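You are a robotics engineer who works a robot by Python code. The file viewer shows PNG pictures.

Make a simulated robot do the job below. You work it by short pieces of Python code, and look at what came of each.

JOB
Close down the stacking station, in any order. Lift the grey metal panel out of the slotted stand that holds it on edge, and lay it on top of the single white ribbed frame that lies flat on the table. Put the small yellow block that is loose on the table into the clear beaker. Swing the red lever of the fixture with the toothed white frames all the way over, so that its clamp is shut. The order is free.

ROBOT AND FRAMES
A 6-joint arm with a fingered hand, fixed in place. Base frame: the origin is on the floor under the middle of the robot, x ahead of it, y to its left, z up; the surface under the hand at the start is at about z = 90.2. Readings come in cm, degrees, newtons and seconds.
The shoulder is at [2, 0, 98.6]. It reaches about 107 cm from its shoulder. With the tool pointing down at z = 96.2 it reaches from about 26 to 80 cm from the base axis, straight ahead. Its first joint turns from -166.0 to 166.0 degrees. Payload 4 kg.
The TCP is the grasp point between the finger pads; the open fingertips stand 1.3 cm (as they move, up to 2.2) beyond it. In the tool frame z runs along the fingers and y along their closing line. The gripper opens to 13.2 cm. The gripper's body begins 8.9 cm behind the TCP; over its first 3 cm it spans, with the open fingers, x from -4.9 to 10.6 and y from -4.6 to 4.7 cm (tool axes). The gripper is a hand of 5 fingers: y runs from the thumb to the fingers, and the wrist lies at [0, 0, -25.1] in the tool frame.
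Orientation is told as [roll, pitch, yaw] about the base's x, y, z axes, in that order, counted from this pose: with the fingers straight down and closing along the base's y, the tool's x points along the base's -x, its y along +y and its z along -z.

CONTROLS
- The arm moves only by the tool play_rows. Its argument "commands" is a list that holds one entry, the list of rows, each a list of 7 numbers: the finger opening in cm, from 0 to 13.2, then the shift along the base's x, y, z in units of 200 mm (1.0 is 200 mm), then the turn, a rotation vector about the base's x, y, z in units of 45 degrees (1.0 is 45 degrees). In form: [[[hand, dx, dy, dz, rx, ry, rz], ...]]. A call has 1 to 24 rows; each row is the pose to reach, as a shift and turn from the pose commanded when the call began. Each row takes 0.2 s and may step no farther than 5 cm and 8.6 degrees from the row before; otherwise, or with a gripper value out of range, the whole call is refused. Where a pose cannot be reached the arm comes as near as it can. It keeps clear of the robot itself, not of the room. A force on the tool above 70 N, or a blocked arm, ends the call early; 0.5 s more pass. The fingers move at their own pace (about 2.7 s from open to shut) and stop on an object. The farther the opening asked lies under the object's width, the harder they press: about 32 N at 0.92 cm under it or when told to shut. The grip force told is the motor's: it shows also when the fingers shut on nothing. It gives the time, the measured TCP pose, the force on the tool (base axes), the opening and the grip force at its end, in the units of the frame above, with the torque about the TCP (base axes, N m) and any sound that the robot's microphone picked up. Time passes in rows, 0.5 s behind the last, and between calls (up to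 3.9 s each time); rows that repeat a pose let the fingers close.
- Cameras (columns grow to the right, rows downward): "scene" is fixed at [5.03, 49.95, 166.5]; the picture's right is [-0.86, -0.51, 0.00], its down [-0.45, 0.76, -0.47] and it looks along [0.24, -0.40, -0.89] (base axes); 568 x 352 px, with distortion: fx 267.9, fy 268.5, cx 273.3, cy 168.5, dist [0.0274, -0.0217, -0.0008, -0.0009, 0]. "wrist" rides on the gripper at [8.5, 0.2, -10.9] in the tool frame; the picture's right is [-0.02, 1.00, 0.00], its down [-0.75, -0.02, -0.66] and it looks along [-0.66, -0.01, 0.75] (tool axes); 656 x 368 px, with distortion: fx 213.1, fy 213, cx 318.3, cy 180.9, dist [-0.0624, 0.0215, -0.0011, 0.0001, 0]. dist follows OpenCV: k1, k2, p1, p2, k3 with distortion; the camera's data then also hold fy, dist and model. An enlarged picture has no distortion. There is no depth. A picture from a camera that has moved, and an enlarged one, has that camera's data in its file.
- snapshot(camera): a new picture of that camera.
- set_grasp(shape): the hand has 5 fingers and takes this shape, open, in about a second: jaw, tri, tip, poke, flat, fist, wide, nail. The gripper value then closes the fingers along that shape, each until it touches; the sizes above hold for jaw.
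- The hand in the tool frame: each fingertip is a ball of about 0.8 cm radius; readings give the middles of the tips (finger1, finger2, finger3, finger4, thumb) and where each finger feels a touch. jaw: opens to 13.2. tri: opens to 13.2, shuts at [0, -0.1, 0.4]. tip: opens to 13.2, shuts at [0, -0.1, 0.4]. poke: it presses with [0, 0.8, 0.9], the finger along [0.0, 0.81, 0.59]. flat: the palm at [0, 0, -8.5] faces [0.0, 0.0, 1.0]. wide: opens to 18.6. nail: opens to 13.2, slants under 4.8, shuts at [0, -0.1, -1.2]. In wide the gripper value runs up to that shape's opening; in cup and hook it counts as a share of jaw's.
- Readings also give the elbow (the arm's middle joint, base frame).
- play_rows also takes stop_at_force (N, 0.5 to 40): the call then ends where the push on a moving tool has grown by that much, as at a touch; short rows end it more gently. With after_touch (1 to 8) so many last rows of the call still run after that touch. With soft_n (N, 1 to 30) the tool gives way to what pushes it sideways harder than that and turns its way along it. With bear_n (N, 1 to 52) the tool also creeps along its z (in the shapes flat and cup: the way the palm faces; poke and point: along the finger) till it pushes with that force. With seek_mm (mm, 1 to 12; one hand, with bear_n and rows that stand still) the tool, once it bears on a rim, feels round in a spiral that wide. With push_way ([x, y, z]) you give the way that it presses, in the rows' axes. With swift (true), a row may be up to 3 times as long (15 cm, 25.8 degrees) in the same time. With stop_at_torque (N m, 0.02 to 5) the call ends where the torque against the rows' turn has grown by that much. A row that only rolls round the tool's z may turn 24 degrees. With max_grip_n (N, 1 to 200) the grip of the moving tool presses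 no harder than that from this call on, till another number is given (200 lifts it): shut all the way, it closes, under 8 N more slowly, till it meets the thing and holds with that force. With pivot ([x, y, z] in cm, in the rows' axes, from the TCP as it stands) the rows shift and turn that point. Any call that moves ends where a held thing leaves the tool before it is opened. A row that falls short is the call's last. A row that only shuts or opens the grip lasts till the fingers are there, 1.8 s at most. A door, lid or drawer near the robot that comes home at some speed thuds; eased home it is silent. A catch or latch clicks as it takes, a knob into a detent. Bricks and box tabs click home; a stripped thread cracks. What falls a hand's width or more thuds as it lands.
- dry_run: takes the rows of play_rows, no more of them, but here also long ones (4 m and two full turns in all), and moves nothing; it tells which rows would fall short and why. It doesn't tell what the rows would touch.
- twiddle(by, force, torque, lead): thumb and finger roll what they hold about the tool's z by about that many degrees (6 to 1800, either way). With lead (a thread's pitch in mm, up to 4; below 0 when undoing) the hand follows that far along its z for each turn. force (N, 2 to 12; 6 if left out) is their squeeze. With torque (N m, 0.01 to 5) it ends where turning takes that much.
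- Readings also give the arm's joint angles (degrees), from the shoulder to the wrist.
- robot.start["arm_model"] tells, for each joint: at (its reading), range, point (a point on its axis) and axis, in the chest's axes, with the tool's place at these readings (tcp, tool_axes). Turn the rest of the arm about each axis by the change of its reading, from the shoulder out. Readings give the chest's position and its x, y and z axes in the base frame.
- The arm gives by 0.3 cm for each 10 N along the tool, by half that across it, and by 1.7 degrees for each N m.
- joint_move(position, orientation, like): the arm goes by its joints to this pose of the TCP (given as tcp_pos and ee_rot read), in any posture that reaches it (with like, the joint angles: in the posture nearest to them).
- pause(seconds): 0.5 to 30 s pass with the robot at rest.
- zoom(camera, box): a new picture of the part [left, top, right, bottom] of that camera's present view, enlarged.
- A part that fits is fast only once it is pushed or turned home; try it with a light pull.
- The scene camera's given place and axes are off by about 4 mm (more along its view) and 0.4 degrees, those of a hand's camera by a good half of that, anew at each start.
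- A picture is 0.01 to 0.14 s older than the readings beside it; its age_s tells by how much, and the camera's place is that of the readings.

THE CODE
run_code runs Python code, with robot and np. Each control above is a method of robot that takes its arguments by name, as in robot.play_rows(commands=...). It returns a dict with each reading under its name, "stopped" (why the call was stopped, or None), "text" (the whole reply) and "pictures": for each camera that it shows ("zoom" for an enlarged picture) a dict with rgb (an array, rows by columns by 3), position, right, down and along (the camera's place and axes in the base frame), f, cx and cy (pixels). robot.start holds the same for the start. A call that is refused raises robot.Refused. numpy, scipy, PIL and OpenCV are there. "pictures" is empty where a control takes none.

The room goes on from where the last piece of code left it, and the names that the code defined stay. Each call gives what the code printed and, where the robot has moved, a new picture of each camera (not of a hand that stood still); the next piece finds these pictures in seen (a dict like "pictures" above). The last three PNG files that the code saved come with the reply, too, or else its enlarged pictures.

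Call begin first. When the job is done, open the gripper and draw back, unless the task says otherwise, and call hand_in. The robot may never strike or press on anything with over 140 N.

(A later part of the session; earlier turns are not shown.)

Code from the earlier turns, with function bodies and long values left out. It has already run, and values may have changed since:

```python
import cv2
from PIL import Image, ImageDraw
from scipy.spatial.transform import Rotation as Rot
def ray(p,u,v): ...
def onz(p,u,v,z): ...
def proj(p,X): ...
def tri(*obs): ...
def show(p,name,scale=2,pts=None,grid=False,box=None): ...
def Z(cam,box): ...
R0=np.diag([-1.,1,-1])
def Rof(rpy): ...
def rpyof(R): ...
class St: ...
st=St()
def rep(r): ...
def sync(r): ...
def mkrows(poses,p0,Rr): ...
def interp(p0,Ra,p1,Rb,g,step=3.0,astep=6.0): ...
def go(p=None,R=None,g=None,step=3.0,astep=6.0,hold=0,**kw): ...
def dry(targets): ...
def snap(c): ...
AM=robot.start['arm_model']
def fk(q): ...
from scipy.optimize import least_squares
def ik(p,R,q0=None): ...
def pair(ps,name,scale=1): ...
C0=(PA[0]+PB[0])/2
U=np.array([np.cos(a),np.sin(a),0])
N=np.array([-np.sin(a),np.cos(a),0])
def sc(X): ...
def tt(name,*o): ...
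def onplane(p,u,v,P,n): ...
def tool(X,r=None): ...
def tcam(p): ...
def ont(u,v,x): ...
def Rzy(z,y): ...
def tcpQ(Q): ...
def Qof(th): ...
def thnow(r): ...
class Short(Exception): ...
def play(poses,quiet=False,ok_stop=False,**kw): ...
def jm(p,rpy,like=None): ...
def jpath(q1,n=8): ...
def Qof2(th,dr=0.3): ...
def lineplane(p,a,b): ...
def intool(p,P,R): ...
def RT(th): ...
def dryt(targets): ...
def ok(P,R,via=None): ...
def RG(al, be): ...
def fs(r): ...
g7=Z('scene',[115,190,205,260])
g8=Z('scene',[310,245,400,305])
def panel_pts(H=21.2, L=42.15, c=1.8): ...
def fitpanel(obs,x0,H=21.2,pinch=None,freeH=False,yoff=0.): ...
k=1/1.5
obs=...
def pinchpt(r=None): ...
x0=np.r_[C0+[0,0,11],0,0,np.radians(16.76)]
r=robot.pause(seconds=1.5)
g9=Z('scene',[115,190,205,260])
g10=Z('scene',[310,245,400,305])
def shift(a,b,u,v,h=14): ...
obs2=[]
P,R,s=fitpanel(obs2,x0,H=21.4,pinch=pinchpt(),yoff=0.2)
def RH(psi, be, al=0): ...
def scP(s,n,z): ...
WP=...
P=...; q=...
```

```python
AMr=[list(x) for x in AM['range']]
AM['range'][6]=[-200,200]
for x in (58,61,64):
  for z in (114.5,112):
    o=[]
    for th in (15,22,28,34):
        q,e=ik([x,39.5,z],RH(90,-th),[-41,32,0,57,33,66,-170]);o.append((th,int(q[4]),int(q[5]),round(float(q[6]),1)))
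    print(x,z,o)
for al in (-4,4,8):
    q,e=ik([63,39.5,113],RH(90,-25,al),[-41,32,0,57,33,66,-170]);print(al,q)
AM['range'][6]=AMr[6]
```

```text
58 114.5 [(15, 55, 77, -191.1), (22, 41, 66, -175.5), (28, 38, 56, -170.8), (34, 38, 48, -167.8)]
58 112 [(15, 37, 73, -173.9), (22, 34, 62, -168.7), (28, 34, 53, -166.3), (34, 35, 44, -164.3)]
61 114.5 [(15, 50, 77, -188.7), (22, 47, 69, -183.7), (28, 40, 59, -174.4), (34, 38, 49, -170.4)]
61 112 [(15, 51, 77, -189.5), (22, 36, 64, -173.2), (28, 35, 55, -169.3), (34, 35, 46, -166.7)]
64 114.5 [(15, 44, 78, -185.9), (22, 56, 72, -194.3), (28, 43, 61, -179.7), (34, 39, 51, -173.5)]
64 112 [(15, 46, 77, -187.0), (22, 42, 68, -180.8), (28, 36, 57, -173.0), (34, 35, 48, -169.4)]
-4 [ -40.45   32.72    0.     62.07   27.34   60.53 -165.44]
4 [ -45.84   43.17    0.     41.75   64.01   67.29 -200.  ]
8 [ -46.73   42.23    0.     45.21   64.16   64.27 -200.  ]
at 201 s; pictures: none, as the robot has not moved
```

```python
def ease(p,R,step=1.0,astep=1.6,hold=0,**kw):
    p=np.array(p,float);rv=Rot.from_matrix(R@st.R.T).as_rotvec()
    n=int(max(3,np.ceil(1.5*np.linalg.norm(p-st.p)/step),np.ceil(1.5*np.degrees(np.linalg.norm(rv))/astep)))
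    if n>24-hold and n<34: n=24-hold
    u=np.arange(1,n+1)/n;u=3*u**2-2*u**3
    ps=[(st.p+(p-st.p)*t,Rot.from_rotvec(rv*t).as_matrix()@st.R,st.g) for t in u];ps+=[ps[-1]]*hold
    return play(ps,**kw)
for P,psi,be in WP[:3]:
    r=ease(P,RH(psi,be),step=0.9,quiet=True);print(r['tcp_pos'],r['contact_force'],r['ft_torque'],r['width'],[t is not None for t in r.get('touch',[])])
h3=Z('scene',[110,140,340,290]);show(h3,'a.png',2)
```

```text
[12.97, 37.51, 126.23] [0.6, -4.9, 2.5] [-0.1, 0.01, 0.02] 0.13 [True, True, True, True, True]
[19.38, 34.37, 124.0] [-0.9, -3.0, 1.2] [-0.08, -0.01, 0.03] 0.13 [True, True, True, True, True]
[25.39, 35.17, 119.0] [1.5, -4.1, 2.3] [-0.07, 0.04, 0.03] 0.13 [True, True, True, True, True]
at 209 s; pictures: scene, wrist, a.png
```

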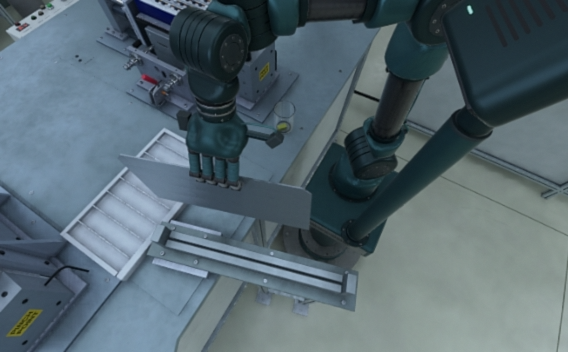

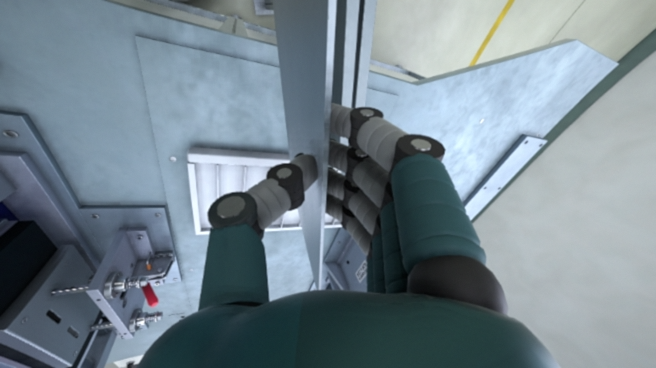

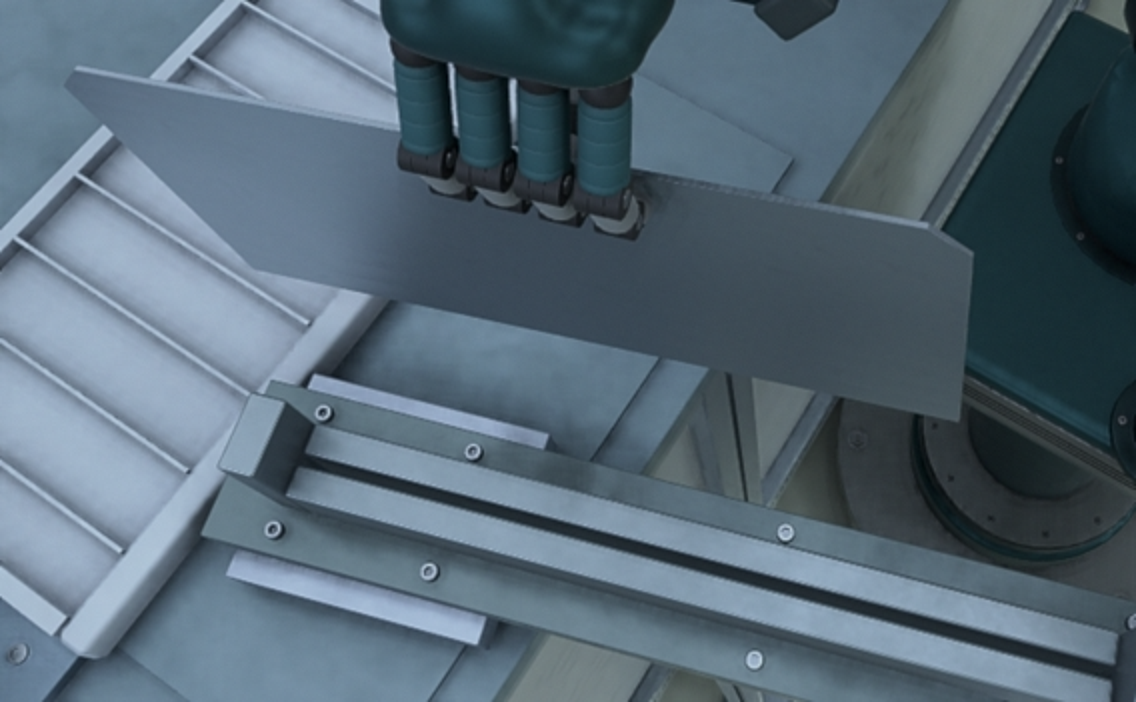

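```python
def fitrep(obs,psi,tilt=0,yoff=0.2,usepinch=True):
    pin=pinchpt();Rg=Rot.from_euler('xyz',[tilt,4,psi],degrees=True)
    x0=np.r_[pin+Rg.as_matrix()@np.array([3.35,0,1.6]),Rg.as_rotvec()]
    P,R,s=fitpanel(obs,x0,H=21.4,pinch=pin if usepinch else None,yoff=yoff)
    print('top mid',P,'rpy',Rot.from_matrix(R).as_euler('xyz',degrees=True),'res',round(np.abs(s.fun).max(),2),'pinch',(pin-P)@R)
    print({n:(P+R@np.array(v)).round(1).tolist() for n,v in panel_pts(21.4).items()})
    return P,R
def ob(p,k,**pts): return [(p,n,u/k-.25*(k>1),v/k-.25*(k>1)) for n,(u,v) in pts.items()]
P_,R_=fitrep(ob(h3,2,tA=(76,70),sA=(65,86),bA=(254,269),tB=(928,229),sB=(974,255),bB=(960,420)),16.8)
assert abs(Rot.from_matrix(R_).as_euler('xyz',degrees=True)[1])<8
for P,psi,be in WP[3:5]:
    r=ease(P+[0,0,0.5],RH(psi,be),step=0.9,quiet=True);print(r['tcp_pos'],r['contact_force'],r['ft_torque'],r['width'],[t is not None for t in r.get('touch',[])],r['joint angles'])
h4=Z('scene',[90,100,320,250]);show(h4,'a.png',2)
```

```text
top mid [ 28.84  36.07 120.11] rpy [ 2.34  5.85 16.66] res 0.11 pinch [-3.39  0.05 -1.81]
{'tA': [47.2, 41.6, 118.1], 'sA': [48.7, 42.1, 116.2], 'bA': [46.6, 42.3, 96.7], 'tB': [10.5, 30.6, 122.1], 'sB': [8.6, 30.1, 120.5], 'bB': [6.4, 30.3, 101.0]}
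[30.92, 32.81, 117.77] [0.0, -2.8, 1.7] [-0.13, 0.09, -0.03] 0.13 [True, True, True, True, True] [-34.9, 5.2, 0.0, 93.3, -44.7, 75.5, -33.0]
[37.05, 29.78, 117.69] [-0.1, -1.8, 4.0] [-0.1, 0.03, 0.01] 0.12 [True, True, True, True, True] [-35.9, 8.3, 0.0, 88.5, -19.3, 83.4, -74.9]
at 215 s; pictures: scene, wrist, a.png
```

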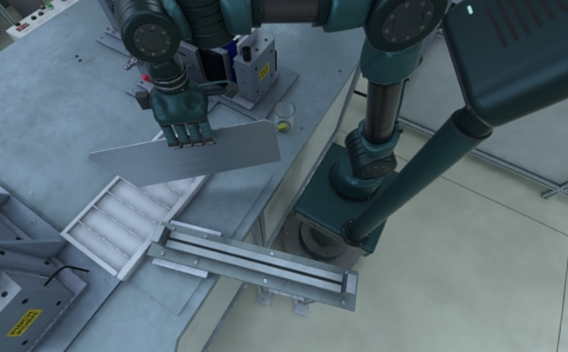

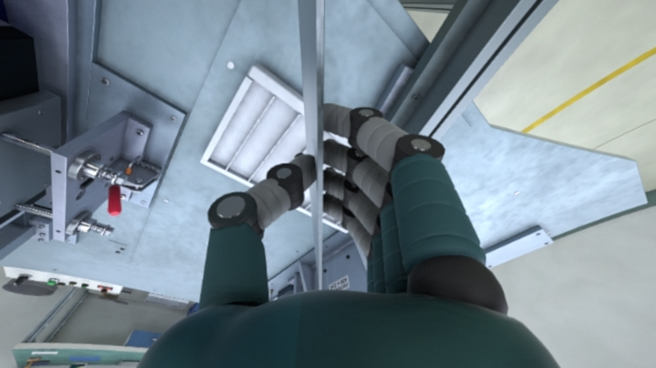

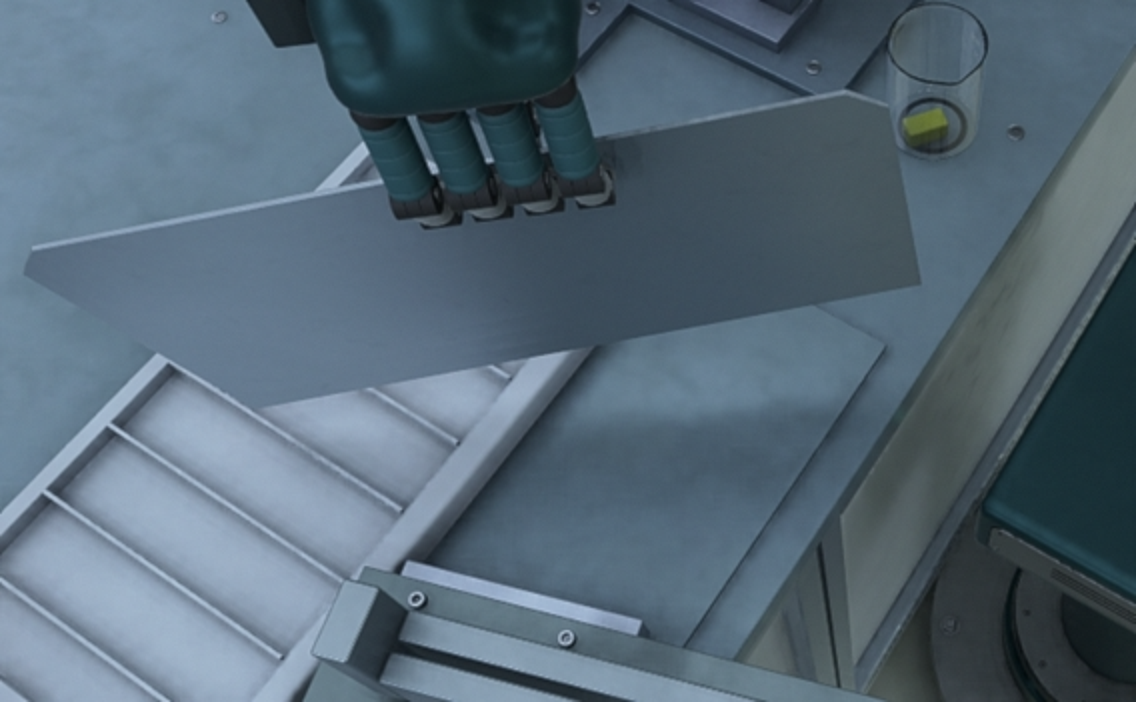

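```python
P_,R_=fitrep(ob(h4,2,tA=(33,250),sA=(23,272),bA=(254,408),tB=(843,91),sB=(888,106),bB=(921,283)),40)
print(st.r['touch'])
```

```text
top mid [ 39.9   32.09 118.47] rpy [-3.43  6.8  39.16] res 0.06 pinch [-3.52  0.01 -1.54]
{'tA': [54.7, 44.2, 116.2], 'sA': [56.0, 45.1, 114.2], 'bA': [55.0, 42.7, 94.8], 'tB': [25.1, 20.0, 120.7], 'sB': [23.6, 18.7, 119.2], 'bB': [22.5, 16.3, 99.8]}
[[3.46, -0.06, 0.49], [1.21, 0.04, 0.37], [-1.26, 0.04, 0.41], [-3.55, 0.0, 0.41], [-0.04, -0.32, 0.25]]
at 215 s; pictures: none, as the robot has not moved
```

```python
for P,psi,be,al in [([40,27,117.5],55,-4,-1),([42,28,117.5],65,-12,-2),([46,30,117.2],78,-20,-3)]:
    r=ease(P,RH(psi,be,al),step=0.9,astep=1.3,quiet=True);print(r['tcp_pos'],r['contact_force'],r['ft_torque'],r['width'],[t is not None for t in r.get('touch',[])],r['joint angles'])
h5=Z('scene',[50,70,290,260]);show(h5,'a.png',2)
```

```text
[39.99, 26.92, 117.46] [0.3, -2.2, 3.8] [-0.13, -0.01, 0.01] 0.07 [True, True, True, True, True] [-41.2, 7.8, 0.0, 89.5, 22.3, 80.5, -125.6]
[41.86, 27.83, 117.59] [-1.7, -1.6, 2.8] [-0.14, -0.02, 0.05] 0.11 [True, True, True, True, True] [-47.2, 9.5, 0.0, 88.3, 40.9, 73.2, -147.7]
[45.74, 29.76, 117.32] [-4.0, -0.6, 3.2] [-0.1, 0.0, 0.03] 0.1 [True, True, True, True, True] [-46.6, 10.1, 0.0, 89.3, 35.4, 63.3, -155.2]
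at 227 s; pictures: scene, wrist, a.png
```

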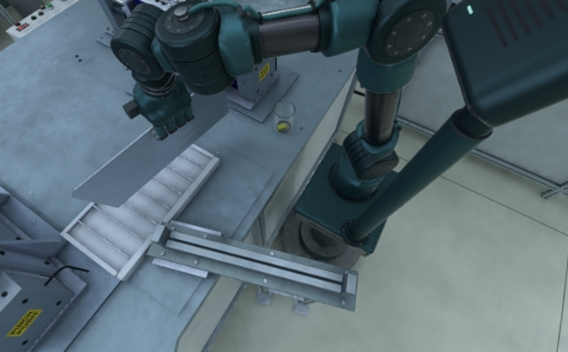

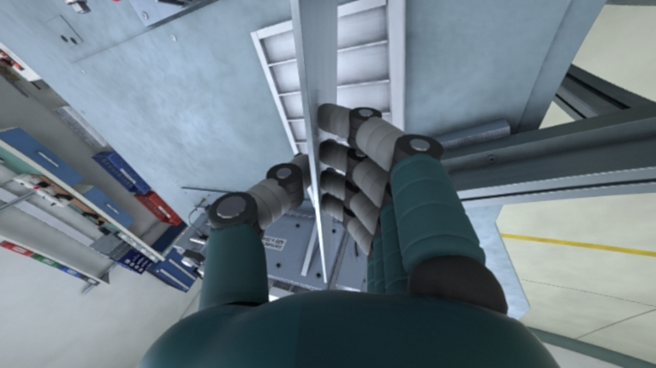

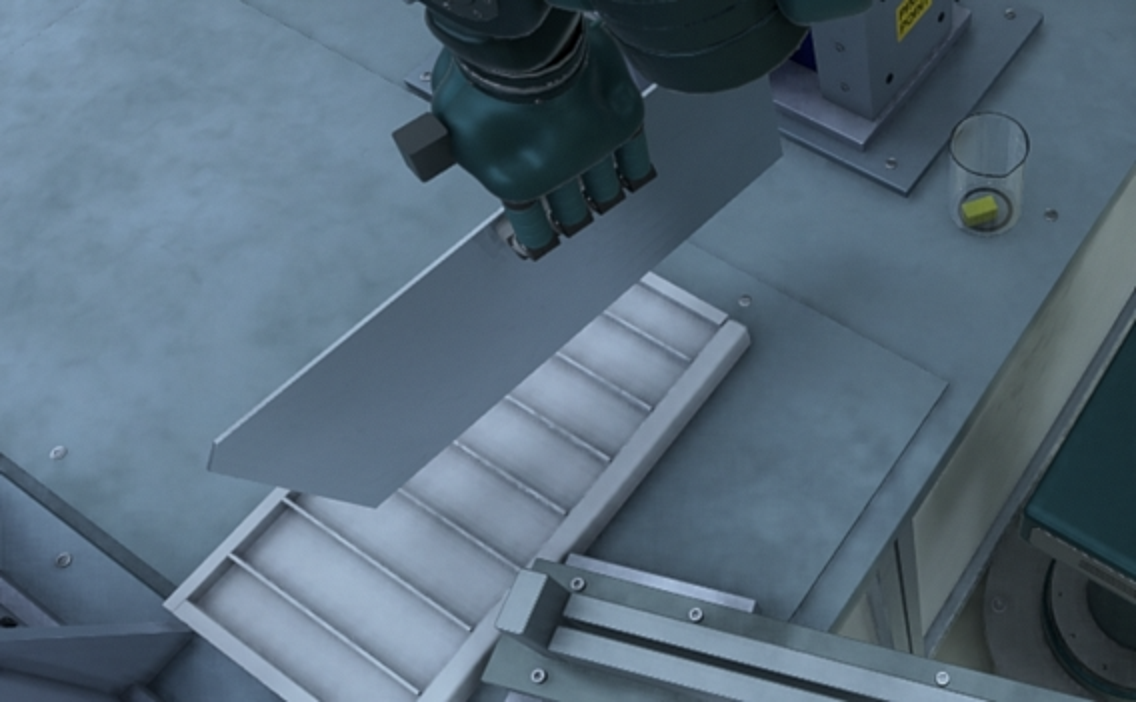

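```python
def fit2(obs,psi,tilt,lines=(),prior=(-3.5,-1.5),w=0.5):
    # obs: (pic,name,u,v,yoff); lines: (pic,nameA,nameB,u,v,yoff)
    pin=pinchpt();Rg=Rot.from_euler('xyz',[tilt,4,psi],degrees=True)
    x0=np.r_[pin+Rg.as_matrix()@np.array([3.5,0,1.5]),Rg.as_rotvec()];pts=panel_pts(21.4)
    def f(x):
        P=x[:3];R=Rot.from_rotvec(x[3:]).as_matrix();res=[]
        for p,n,u,v,yo in obs:
            X=P+R@(np.array(pts[n])+[0,yo,0]);o,d=ray(p,u,v);e=X-o;res+=list(e-d*(e@d))
        for p,a,b,u,v,yo in lines:
            A=P+R@(np.array(pts[a])+[0,yo,0]);Bq=P+R@(np.array(pts[b])+[0,yo,0]);o,d=ray(p,u,v)
            n=np.cross(Bq-A,d);res.append((A-o)@n/np.linalg.norm(n))
        if prior is not None:
            l=(pin-P)@R;res+=[l[1]*2,(l[0]-prior[0])*w,(l[2]-prior[1])*w*0.3]
        return np.array(res)
    s=least_squares(f,x0);P=s.x[:3];R=Rot.from_rotvec(s.x[3:]).as_matrix()
    print('top mid',P,'rpy',Rot.from_matrix(R).as_euler('xyz',degrees=True),'res',round(np.abs(s.fun).max(),2),'pinch',(pin-P)@R)
    print({n:(P+R@np.array(v)).round(1).tolist() for n,v in pts.items()})
    Rh=Rof(st.r['ee_rot']);rel=Rot.from_matrix(R.T@Rh@R0.T).as_euler('XYZ',degrees=True);rel2=Rot.from_matrix(R.T@Rh@R0.T).as_euler('xyz',degrees=True);print('hand in panel xyz',rel2)
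    return P,R
def ob(p,k,yo=0.2,**pts): return [(p,n,u/k-.25*(k>1),v/k-.25*(k>1),yo) for n,(u,v) in pts.items()]
P_,R_=fit2(ob(h5,2,tA=(216,444),sA=(210,470),bA=(377,507),bB=(782,154)),78,-10)
Wu=seen['wrist']
pp=panel_pts(21.4)
show(Wu,'a.png',2,pts=[P_+R_@np.array(v) for v in [pp['tA'],pp['sA'],pp['bA'],[0,0,-21.4],[-10,0,-21.4],[-10,0,0],[-6,0,0]]])
```

```text
top mid [ 46.51  33.34 118.03] rpy [-12.7    6.62  76.46] res 0.08 pinch [-3.5   0.02 -1.43]
{'tA': [51.0, 52.0, 115.8], 'sA': [51.7, 53.4, 113.9], 'bA': [55.4, 50.2, 94.9], 'tB': [42.0, 14.7, 120.2], 'sB': [41.9, 12.7, 118.7], 'bB': [45.6, 9.5, 99.7]}
hand in panel xyz [-6.73 -9.48 -0.35]
at 227 s; pictures: a.png
```

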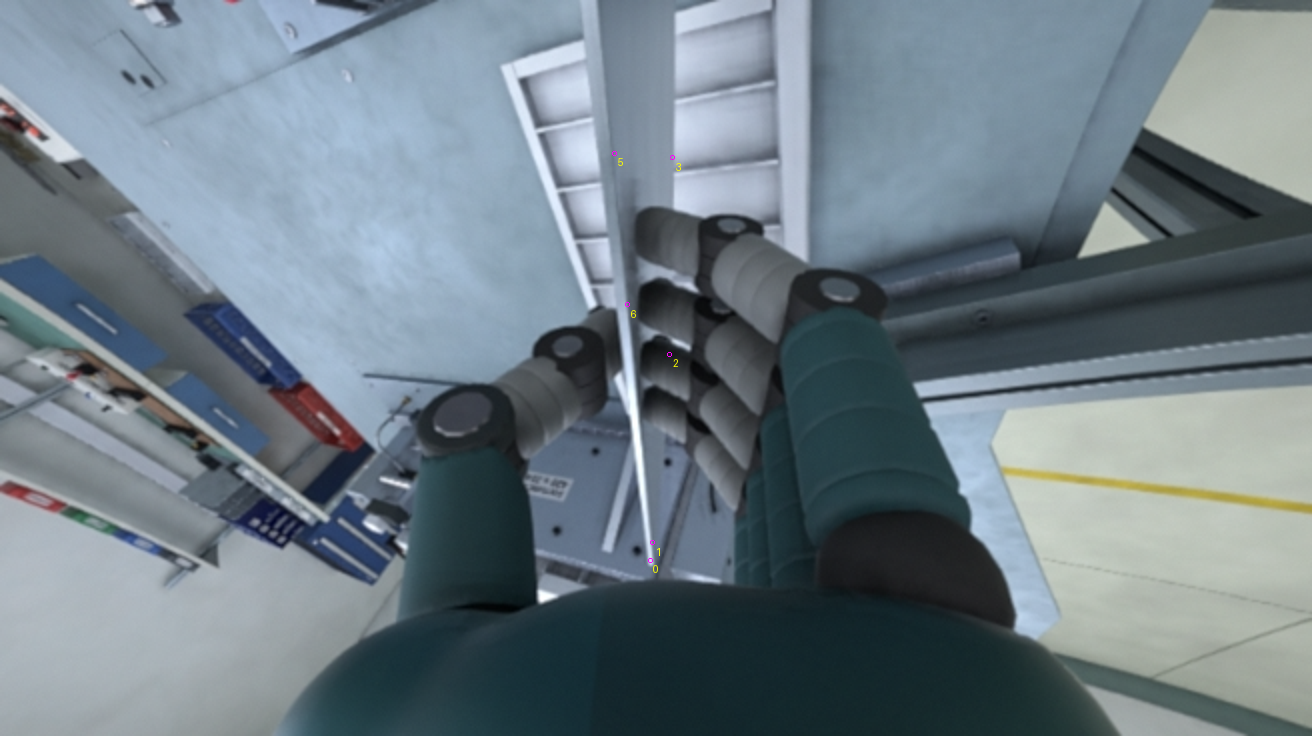

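```python
tg=[([51,34,117.0],RH(86,-24,-3)),([57,39,116.6],RH(91.5,-27,-3))]
print(dryt(tg))
for P,R in tg:
    r=ease(P,R,step=0.9,astep=1.3,quiet=True);print(r['tcp_pos'],r['contact_force'],r['ft_torque'],r['width'],[t is not None for t in r.get('touch',[])],r['joint angles'])
h6=Z('scene',[0,90,240,290]);show(h6,'a.png',2)
```

```text
every row is in reach
[50.79, 33.84, 117.01] [-5.2, -0.6, 3.1] [-0.13, 0.11, 0.06] 0.07 [True, True, True, True, True] [-46.1, 16.0, 0.0, 82.5, 33.7, 59.6, -161.7]
[56.77, 38.85, 116.63] [-5.2, -1.9, -1.0] [-0.15, 0.11, 0.07] 0.07 [True, True, True, True, True] [-45.5, 24.9, 0.0, 70.1, 33.6, 59.4, -168.3]
at 232 s; pictures: scene, wrist, a.png
```

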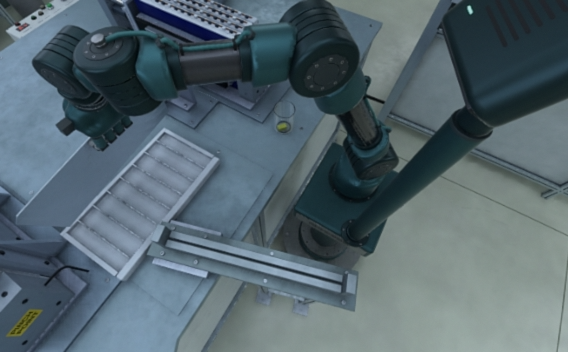

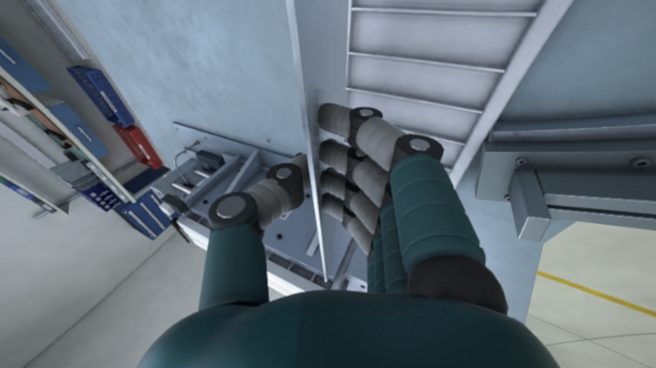

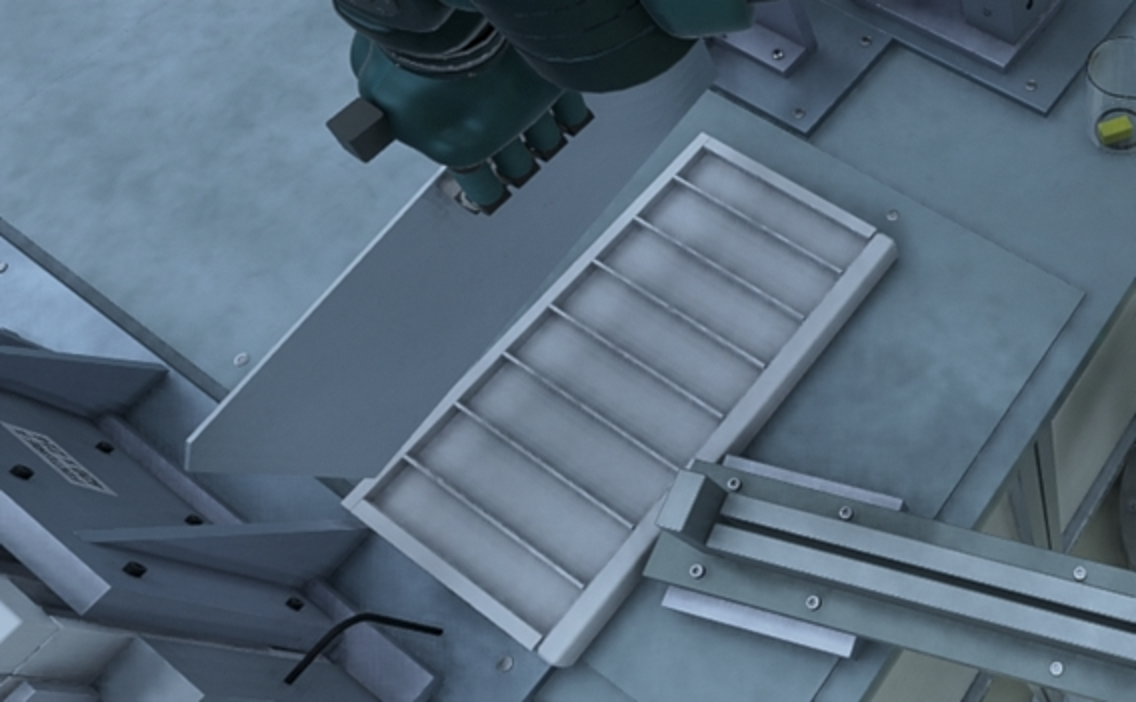

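```python
Wu=seen['wrist']
wz=Z('wrist',[240,0,400,290]);show(wz,'b.png',1.8)
P_,R_=fit2(ob(h6,2,tA=(191,442),sA=(187,470),bA=(376,478),bB=(716,76)),90,-15,lines=[(Wu,'bA','bB',351,10,0.2),(Wu,'bA','bB',347,85,0.2)])
show(Wu,'a.png',2,pts=[P_+R_@np.array(v) for v in [pp['tA'],pp['sA'],pp['bA'],[0,0,-21.4],[-10,0,-21.4],[-10,0,0],[-6,0,0]]])
print('frame in scene',[onz(h6,u/2,v/2,92.5) for u,v in [(702,132),(342,503),(560,665),(893,240),(706,146),(362,498)]])
```

```text
top mid [ 56.62  42.5  117.51] rpy [-15.57   6.68  89.37] res 0.19 pinch [-3.47  0.   -1.6 ]
{'tA': [56.8, 61.6, 115.3], 'sA': [57.3, 63.2, 113.3], 'bA': [62.6, 61.0, 94.6], 'tB': [56.4, 23.4, 119.8], 'sB': [56.9, 21.4, 118.2], 'bB': [62.1, 19.1, 99.5]}
hand in panel xyz [-10.87  -9.41  -0.4 ]
frame in scene [array([64.51, 22.06, 92.5 ]), array([64.71, 63.85, 92.5 ]), array([41.31, 63.67, 92.5 ]), array([41.61, 22.36, 92.5 ]), array([63.08, 23.12, 92.5 ]), array([63.69, 62.78, 92.5 ])]
at 232 s; pictures: b.png, a.png
```

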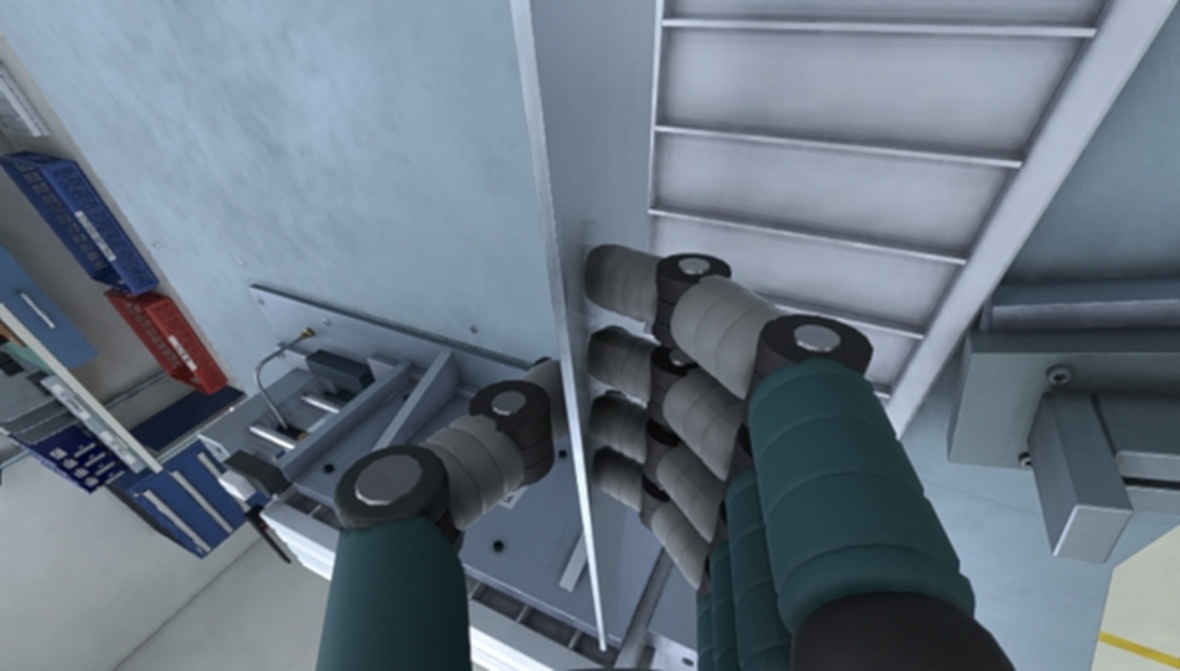

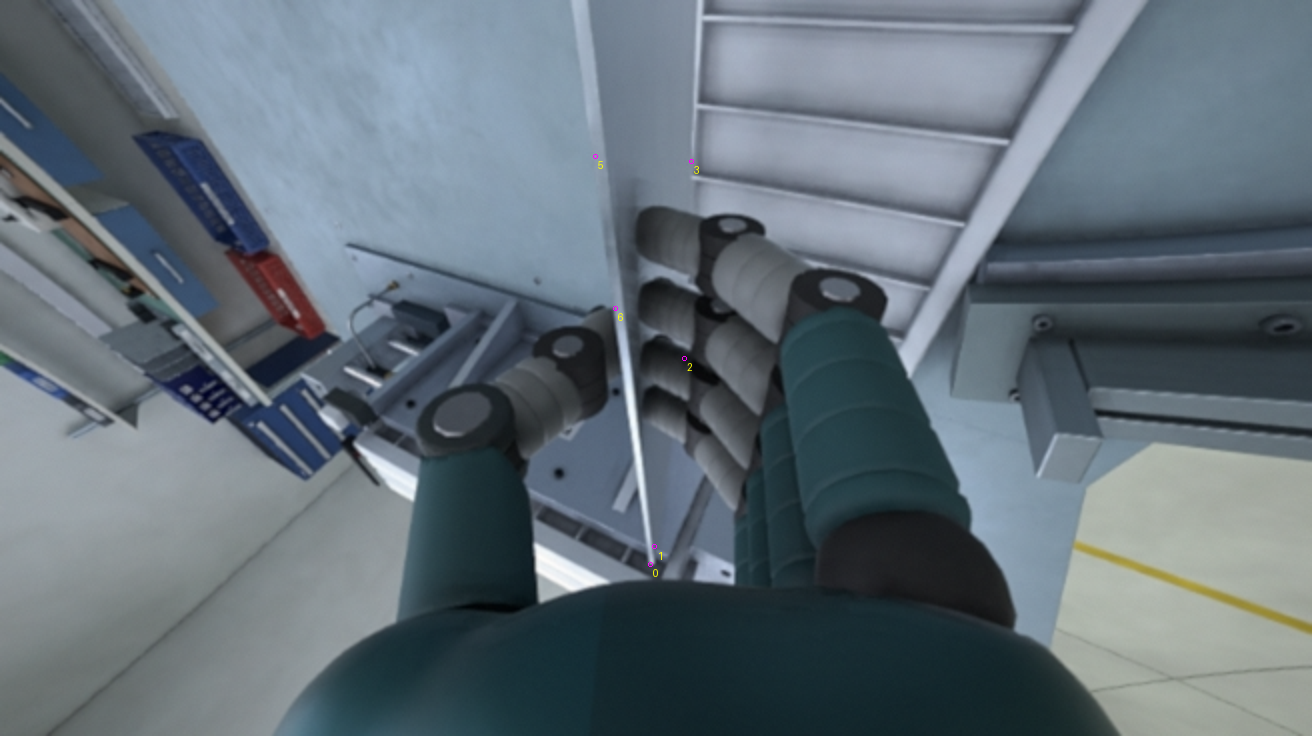

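```python
RLd=st.R.copy()
bA=P_+R_@np.array([21.07,0.2,-21.4]);print(bA)
T1=st.p+np.array([64.1,63.1,93.2])-bA
print(T1,ik(T1,RLd),dryt([(T1,RLd)]))
r=ease(T1,RLd,step=0.5,hold=2)
h7=Z('scene',[10,190,120,260]);h8=Z('scene',[110,85,210,150]);Wu=snap('wrist')
pair([h7,h8],'a.png');Image.open('a.png').resize((568*3//2,702*3//2),Image.BICUBIC).save('a.png')
```

```text
[62.37 60.96 94.53]
[ 58.73  41.14 115.27] (array([ -45.54,   28.98,    0.  ,   65.61,   33.32,   59.11, -167.88]), np.float64(1.6528937259709023e-14)) every row is in reach
t 234.5 pos [58.67, 41.01, 115.25] rot [-26.4, -2.5, 91.5] F [-6.0, -1.8, -0.6] T [-0.14, 0.14, 0.09] w 0.07 gf 31.9 stop None
   J [-45.7, 29.1, 0.0, 65.3, 34.3, 59.8, -168.8] {'mean force': [-4.72, -1.26, 0.28], 'touch': [[3.36, 0.07, 0.58], [1.17, 0.01, 0.55], [-1.22, 0.06, 0.58], [-3.5, 0.1, 0.62], [-0.06, -0.31, 0.04]], "joints allow a turn about the tool's z of": [340.0, 0.0]}
at 235 s; pictures: scene, wrist, a.png
```

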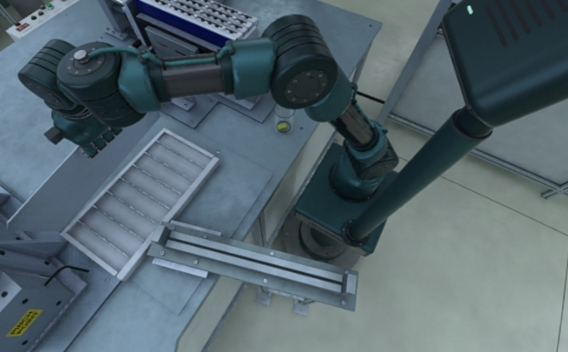

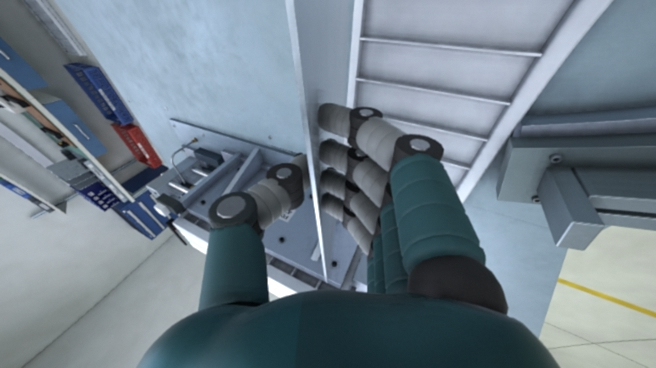

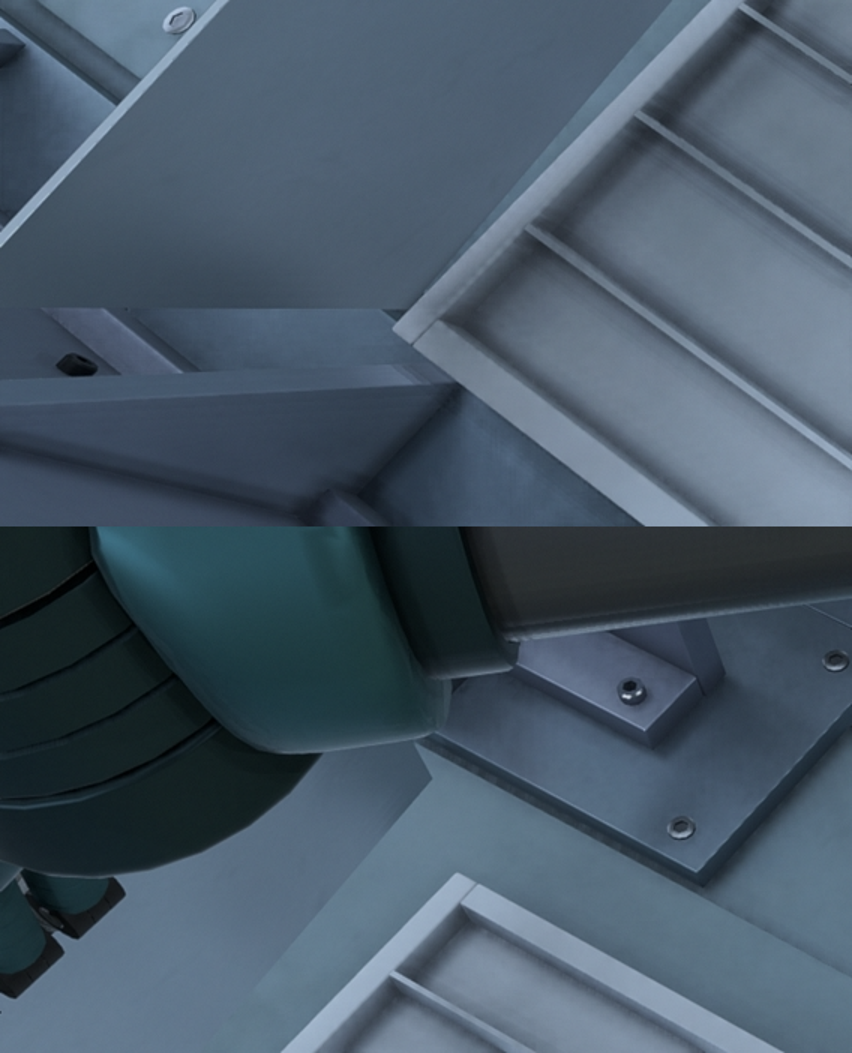

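```python
k=1/1.5
for z in (93.2,92.8): print(z,onz(h7,410*k,309*k,z))
print('frame outer corner',onz(h7,393*k,328*k,92.5),'inner',onz(h7,440*k,321*k,92.5))
print('wrist: panel edge', onz(Wu,355,10,96.3),onz(Wu,348,85,95.2),'rim inner',onz(Wu,360,40,92.5))
for dz in (0.5,1.0):
    r=go(T1+[-0.15,0.1,-dz],RLd,step=0.25,hold=4,quiet=True,stop_at_force=10);print(dz,r['tcp_pos'],r['mean force'],r['ft_torque'])
h7b=Z('scene',[10,190,120,260]);h8b=Z('scene',[110,85,210,150])
pair([h7b,h8b],'a.png');Image.open('a.png').resize((568*3//2,702*3//2),Image.BICUBIC).save('a.png')
```

```text
93.2 [64.25 62.96 93.2 ]
92.8 [64.57 63.03 92.8 ]
frame outer corner [64.77 63.88 92.5 ] inner [63.5  62.82 92.5 ]
wrist: panel edge [63.27 34.24 96.3 ] [63.84 42.92 95.2 ] rim inner [63.54 37.79 92.5 ]
0.5 [58.43, 41.23, 114.77] [-4.31, -1.72, 0.32] [-0.18, 0.08, 0.07]
1.0 [58.37, 41.17, 114.27] [-6.24, -4.68, 3.84] [-0.18, 0.07, 0.02]
at 238 s; pictures: scene, wrist, a.png
```

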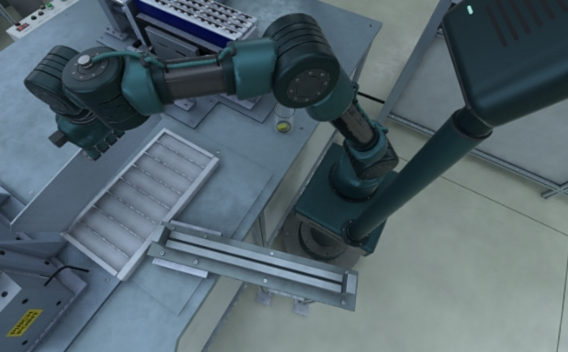

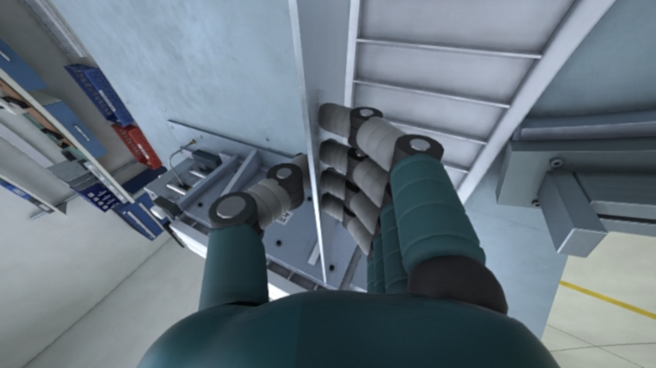

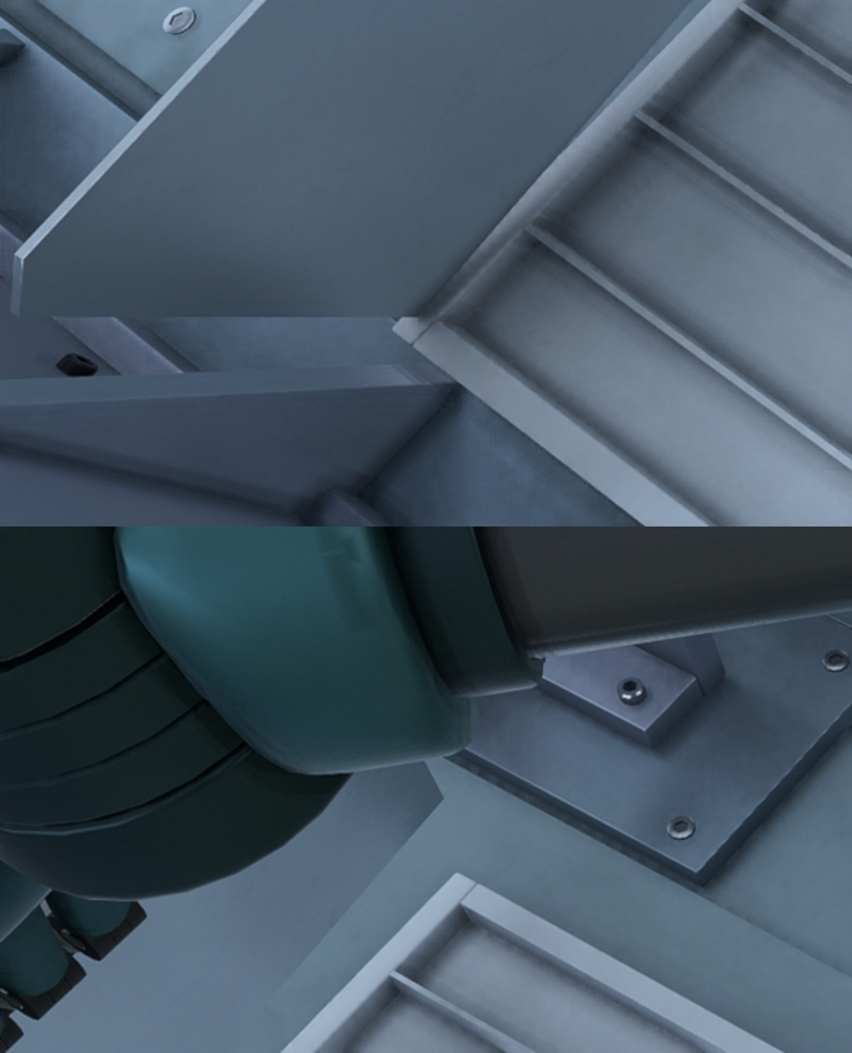

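```python
Cc=onz(h7b,419*k,317*k,92.55);print('corner',Cc)
print('plane trace yaw',np.degrees(np.arctan2(-R_[0,1],R_[1,1])))
pin0=st.p+st.R@np.array([0,-0.1,0.33]);v=pin0-Cc;print(v,np.linalg.norm(v))
Rz=lambda a:Rot.from_euler('z',a,degrees=True).as_matrix()
nrm=R_[:,1].copy()
def lvl(g,yaw):
    w=Rot.from_rotvec(nrm*np.radians(-g)).as_matrix()@v
    R=Rz(yaw)@RLd
    return Cc+Rz(yaw)@w-R@np.array([0,-0.1,0.33]),R
print(lvl(3,-1.5)[0],lvl(6,-1.5)[0])
for g,yw in ((2,-0.8),(4,-1.5)):
    P,R=lvl(g,yw);r=go(P,R,step=0.25,hold=3,quiet=True,stop_at_force=12);print(g,r['tcp_pos'],r['mean force'],r['ft_torque'])
h7c=Z('scene',[10,190,120,260]);h8c=Z('scene',[110,85,210,150])
pair([h7c,h8c],'a.png');Image.open('a.png').resize((568*3//2,702*3//2),Image.BICUBIC).save('a.png')
```

```text
corner [64.24 63.11 92.55]
plane trace yaw 91.22161947262245
[ -5.43 -21.85  21.47] 31.109175269740618
[ 58.31  40.26 113.14] [ 58.63  39.18 111.96]
2 [58.34, 40.39, 113.81] [-6.66, -4.94, 5.06] [-0.01, 0.05, 0.15]
4 [58.23, 39.63, 112.81] [-4.84, -1.8, 1.79] [-0.1, 0.02, 0.01]
at 241 s; pictures: scene, wrist, a.png
```

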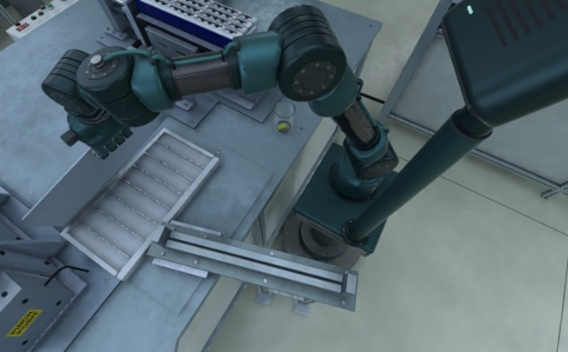

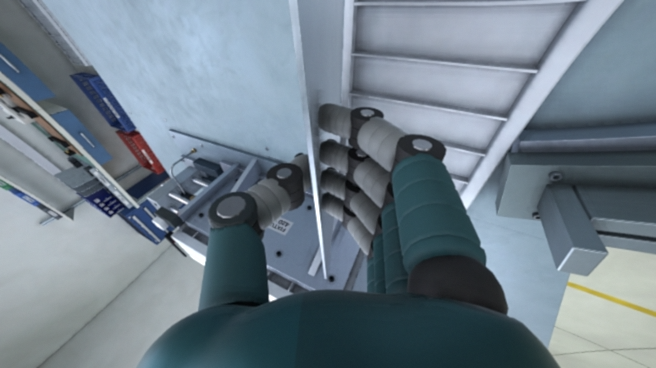

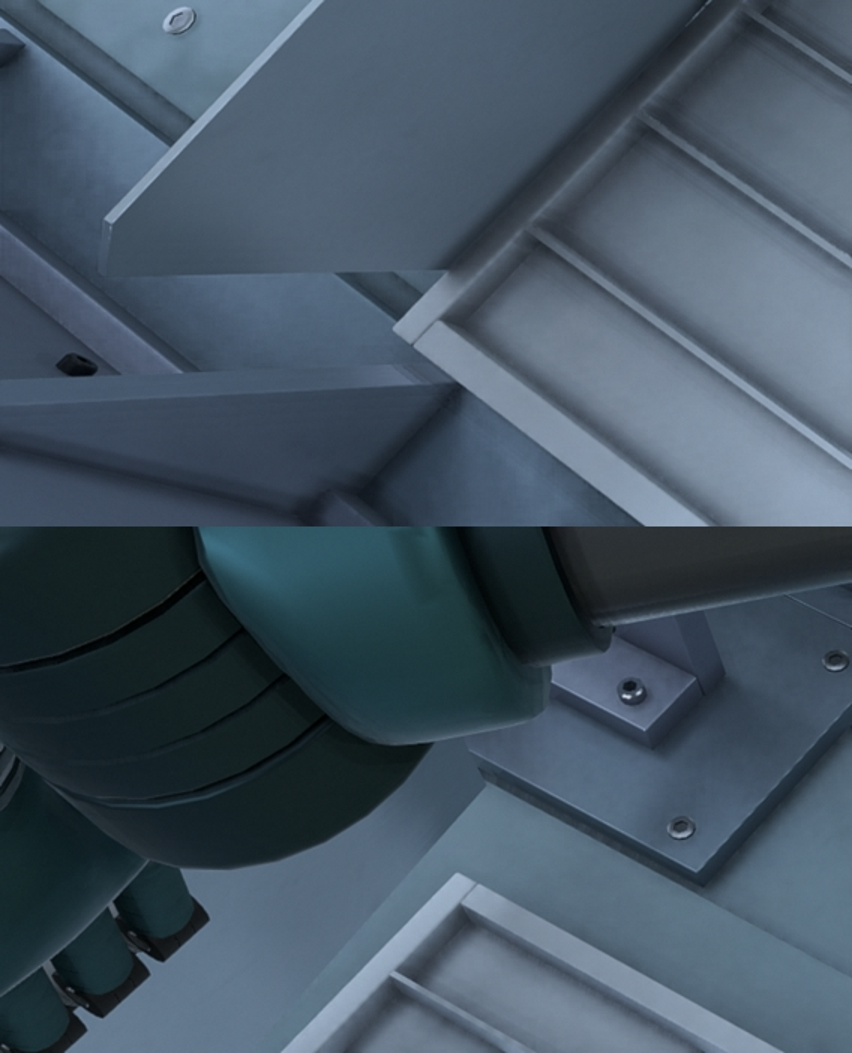

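```python
Wu=seen['wrist']
o_=[(h7c,'tA',111*k,224*k,0.2),(h7c,'sA',108*k,275*k,0.2),(h8c,'bB',485*k,785*k-351,0.2)]
l_=[(h7c,'sA','bA',440*k,269*k,0.2),(h7c,'tA','tB',322*k,3*k,0.2),(h8c,'bA','bB',370*k,915*k-351,0.2),(Wu,'bA','bB',345,5,0.2)]
P_,R_=fit2(o_,90,-15,lines=l_)
print(st.r['touch'])
wz=Z('wrist',[280,0,420,110]);show(wz,'b.png',1.5)
```

```text
top mid [ 58.14  43.32 113.68] rpy [-18.17   7.35  87.08] res 0.13 pinch [-3.49  0.   -1.66]
{'tA': [59.1, 62.4, 111.2], 'sA': [59.8, 64.0, 109.3], 'bA': [65.7, 61.3, 90.8], 'tB': [57.2, 24.2, 116.1], 'sB': [57.6, 22.2, 114.7], 'bB': [63.6, 19.5, 96.2]}
hand in panel xyz [ -8.72 -10.58  -0.28]
[[3.34, 0.01, 0.4], [1.11, 0.13, 0.5], [-1.18, 0.06, 0.47], [-3.48, 0.1, 0.61], [-0.07, -0.33, 0.12]]
at 241 s; pictures: b.png
```

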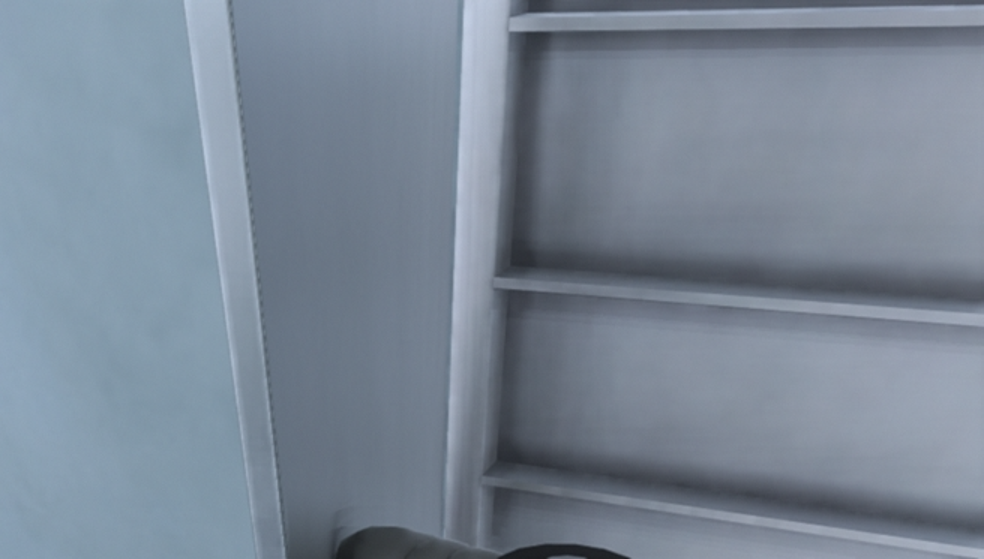

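```python
Rn=st.R.copy()
r=ease(st.p+[0.3,0,3.8],Rn,step=0.4,hold=1,quiet=True);print(r['tcp_pos'],r['contact_force'])
r=ease([54.8,41.5,116.5],Rn,step=0.5,hold=3)
h7=Z('scene',[10,190,120,260]);h8=Z('scene',[110,85,210,150]);Wu=snap('wrist')
pair([h7,h8],'a.png');Image.open('a.png').resize((568*3//2,702*3//2),Image.BICUBIC).save('a.png')
```

```text
[58.49, 39.73, 116.54] [-4.8, -2.4, 1.5]
t 247.8 pos [54.57, 41.43, 116.53] rot [-26.5, -2.7, 90.2] F [-5.1, -1.6, 2.5] T [-0.16, 0.06, 0.03] w 0.12 gf 32.0 stop None
   J [-49.5, 25.7, 0.0, 69.1, 38.2, 59.7, -167.5] {'mean force': [-4.82, -1.38, 1.97], 'touch': [[3.51, 0.18, 0.54], [1.17, 0.07, 0.57], [-1.1, 0.08, 0.66], [-3.53, 0.18, 0.51], [0.0, -0.33, 0.09]], "joints allow a turn about the tool's z of": [340.0, 0.0]}
at 248 s; pictures: scene, wrist, a.png
```

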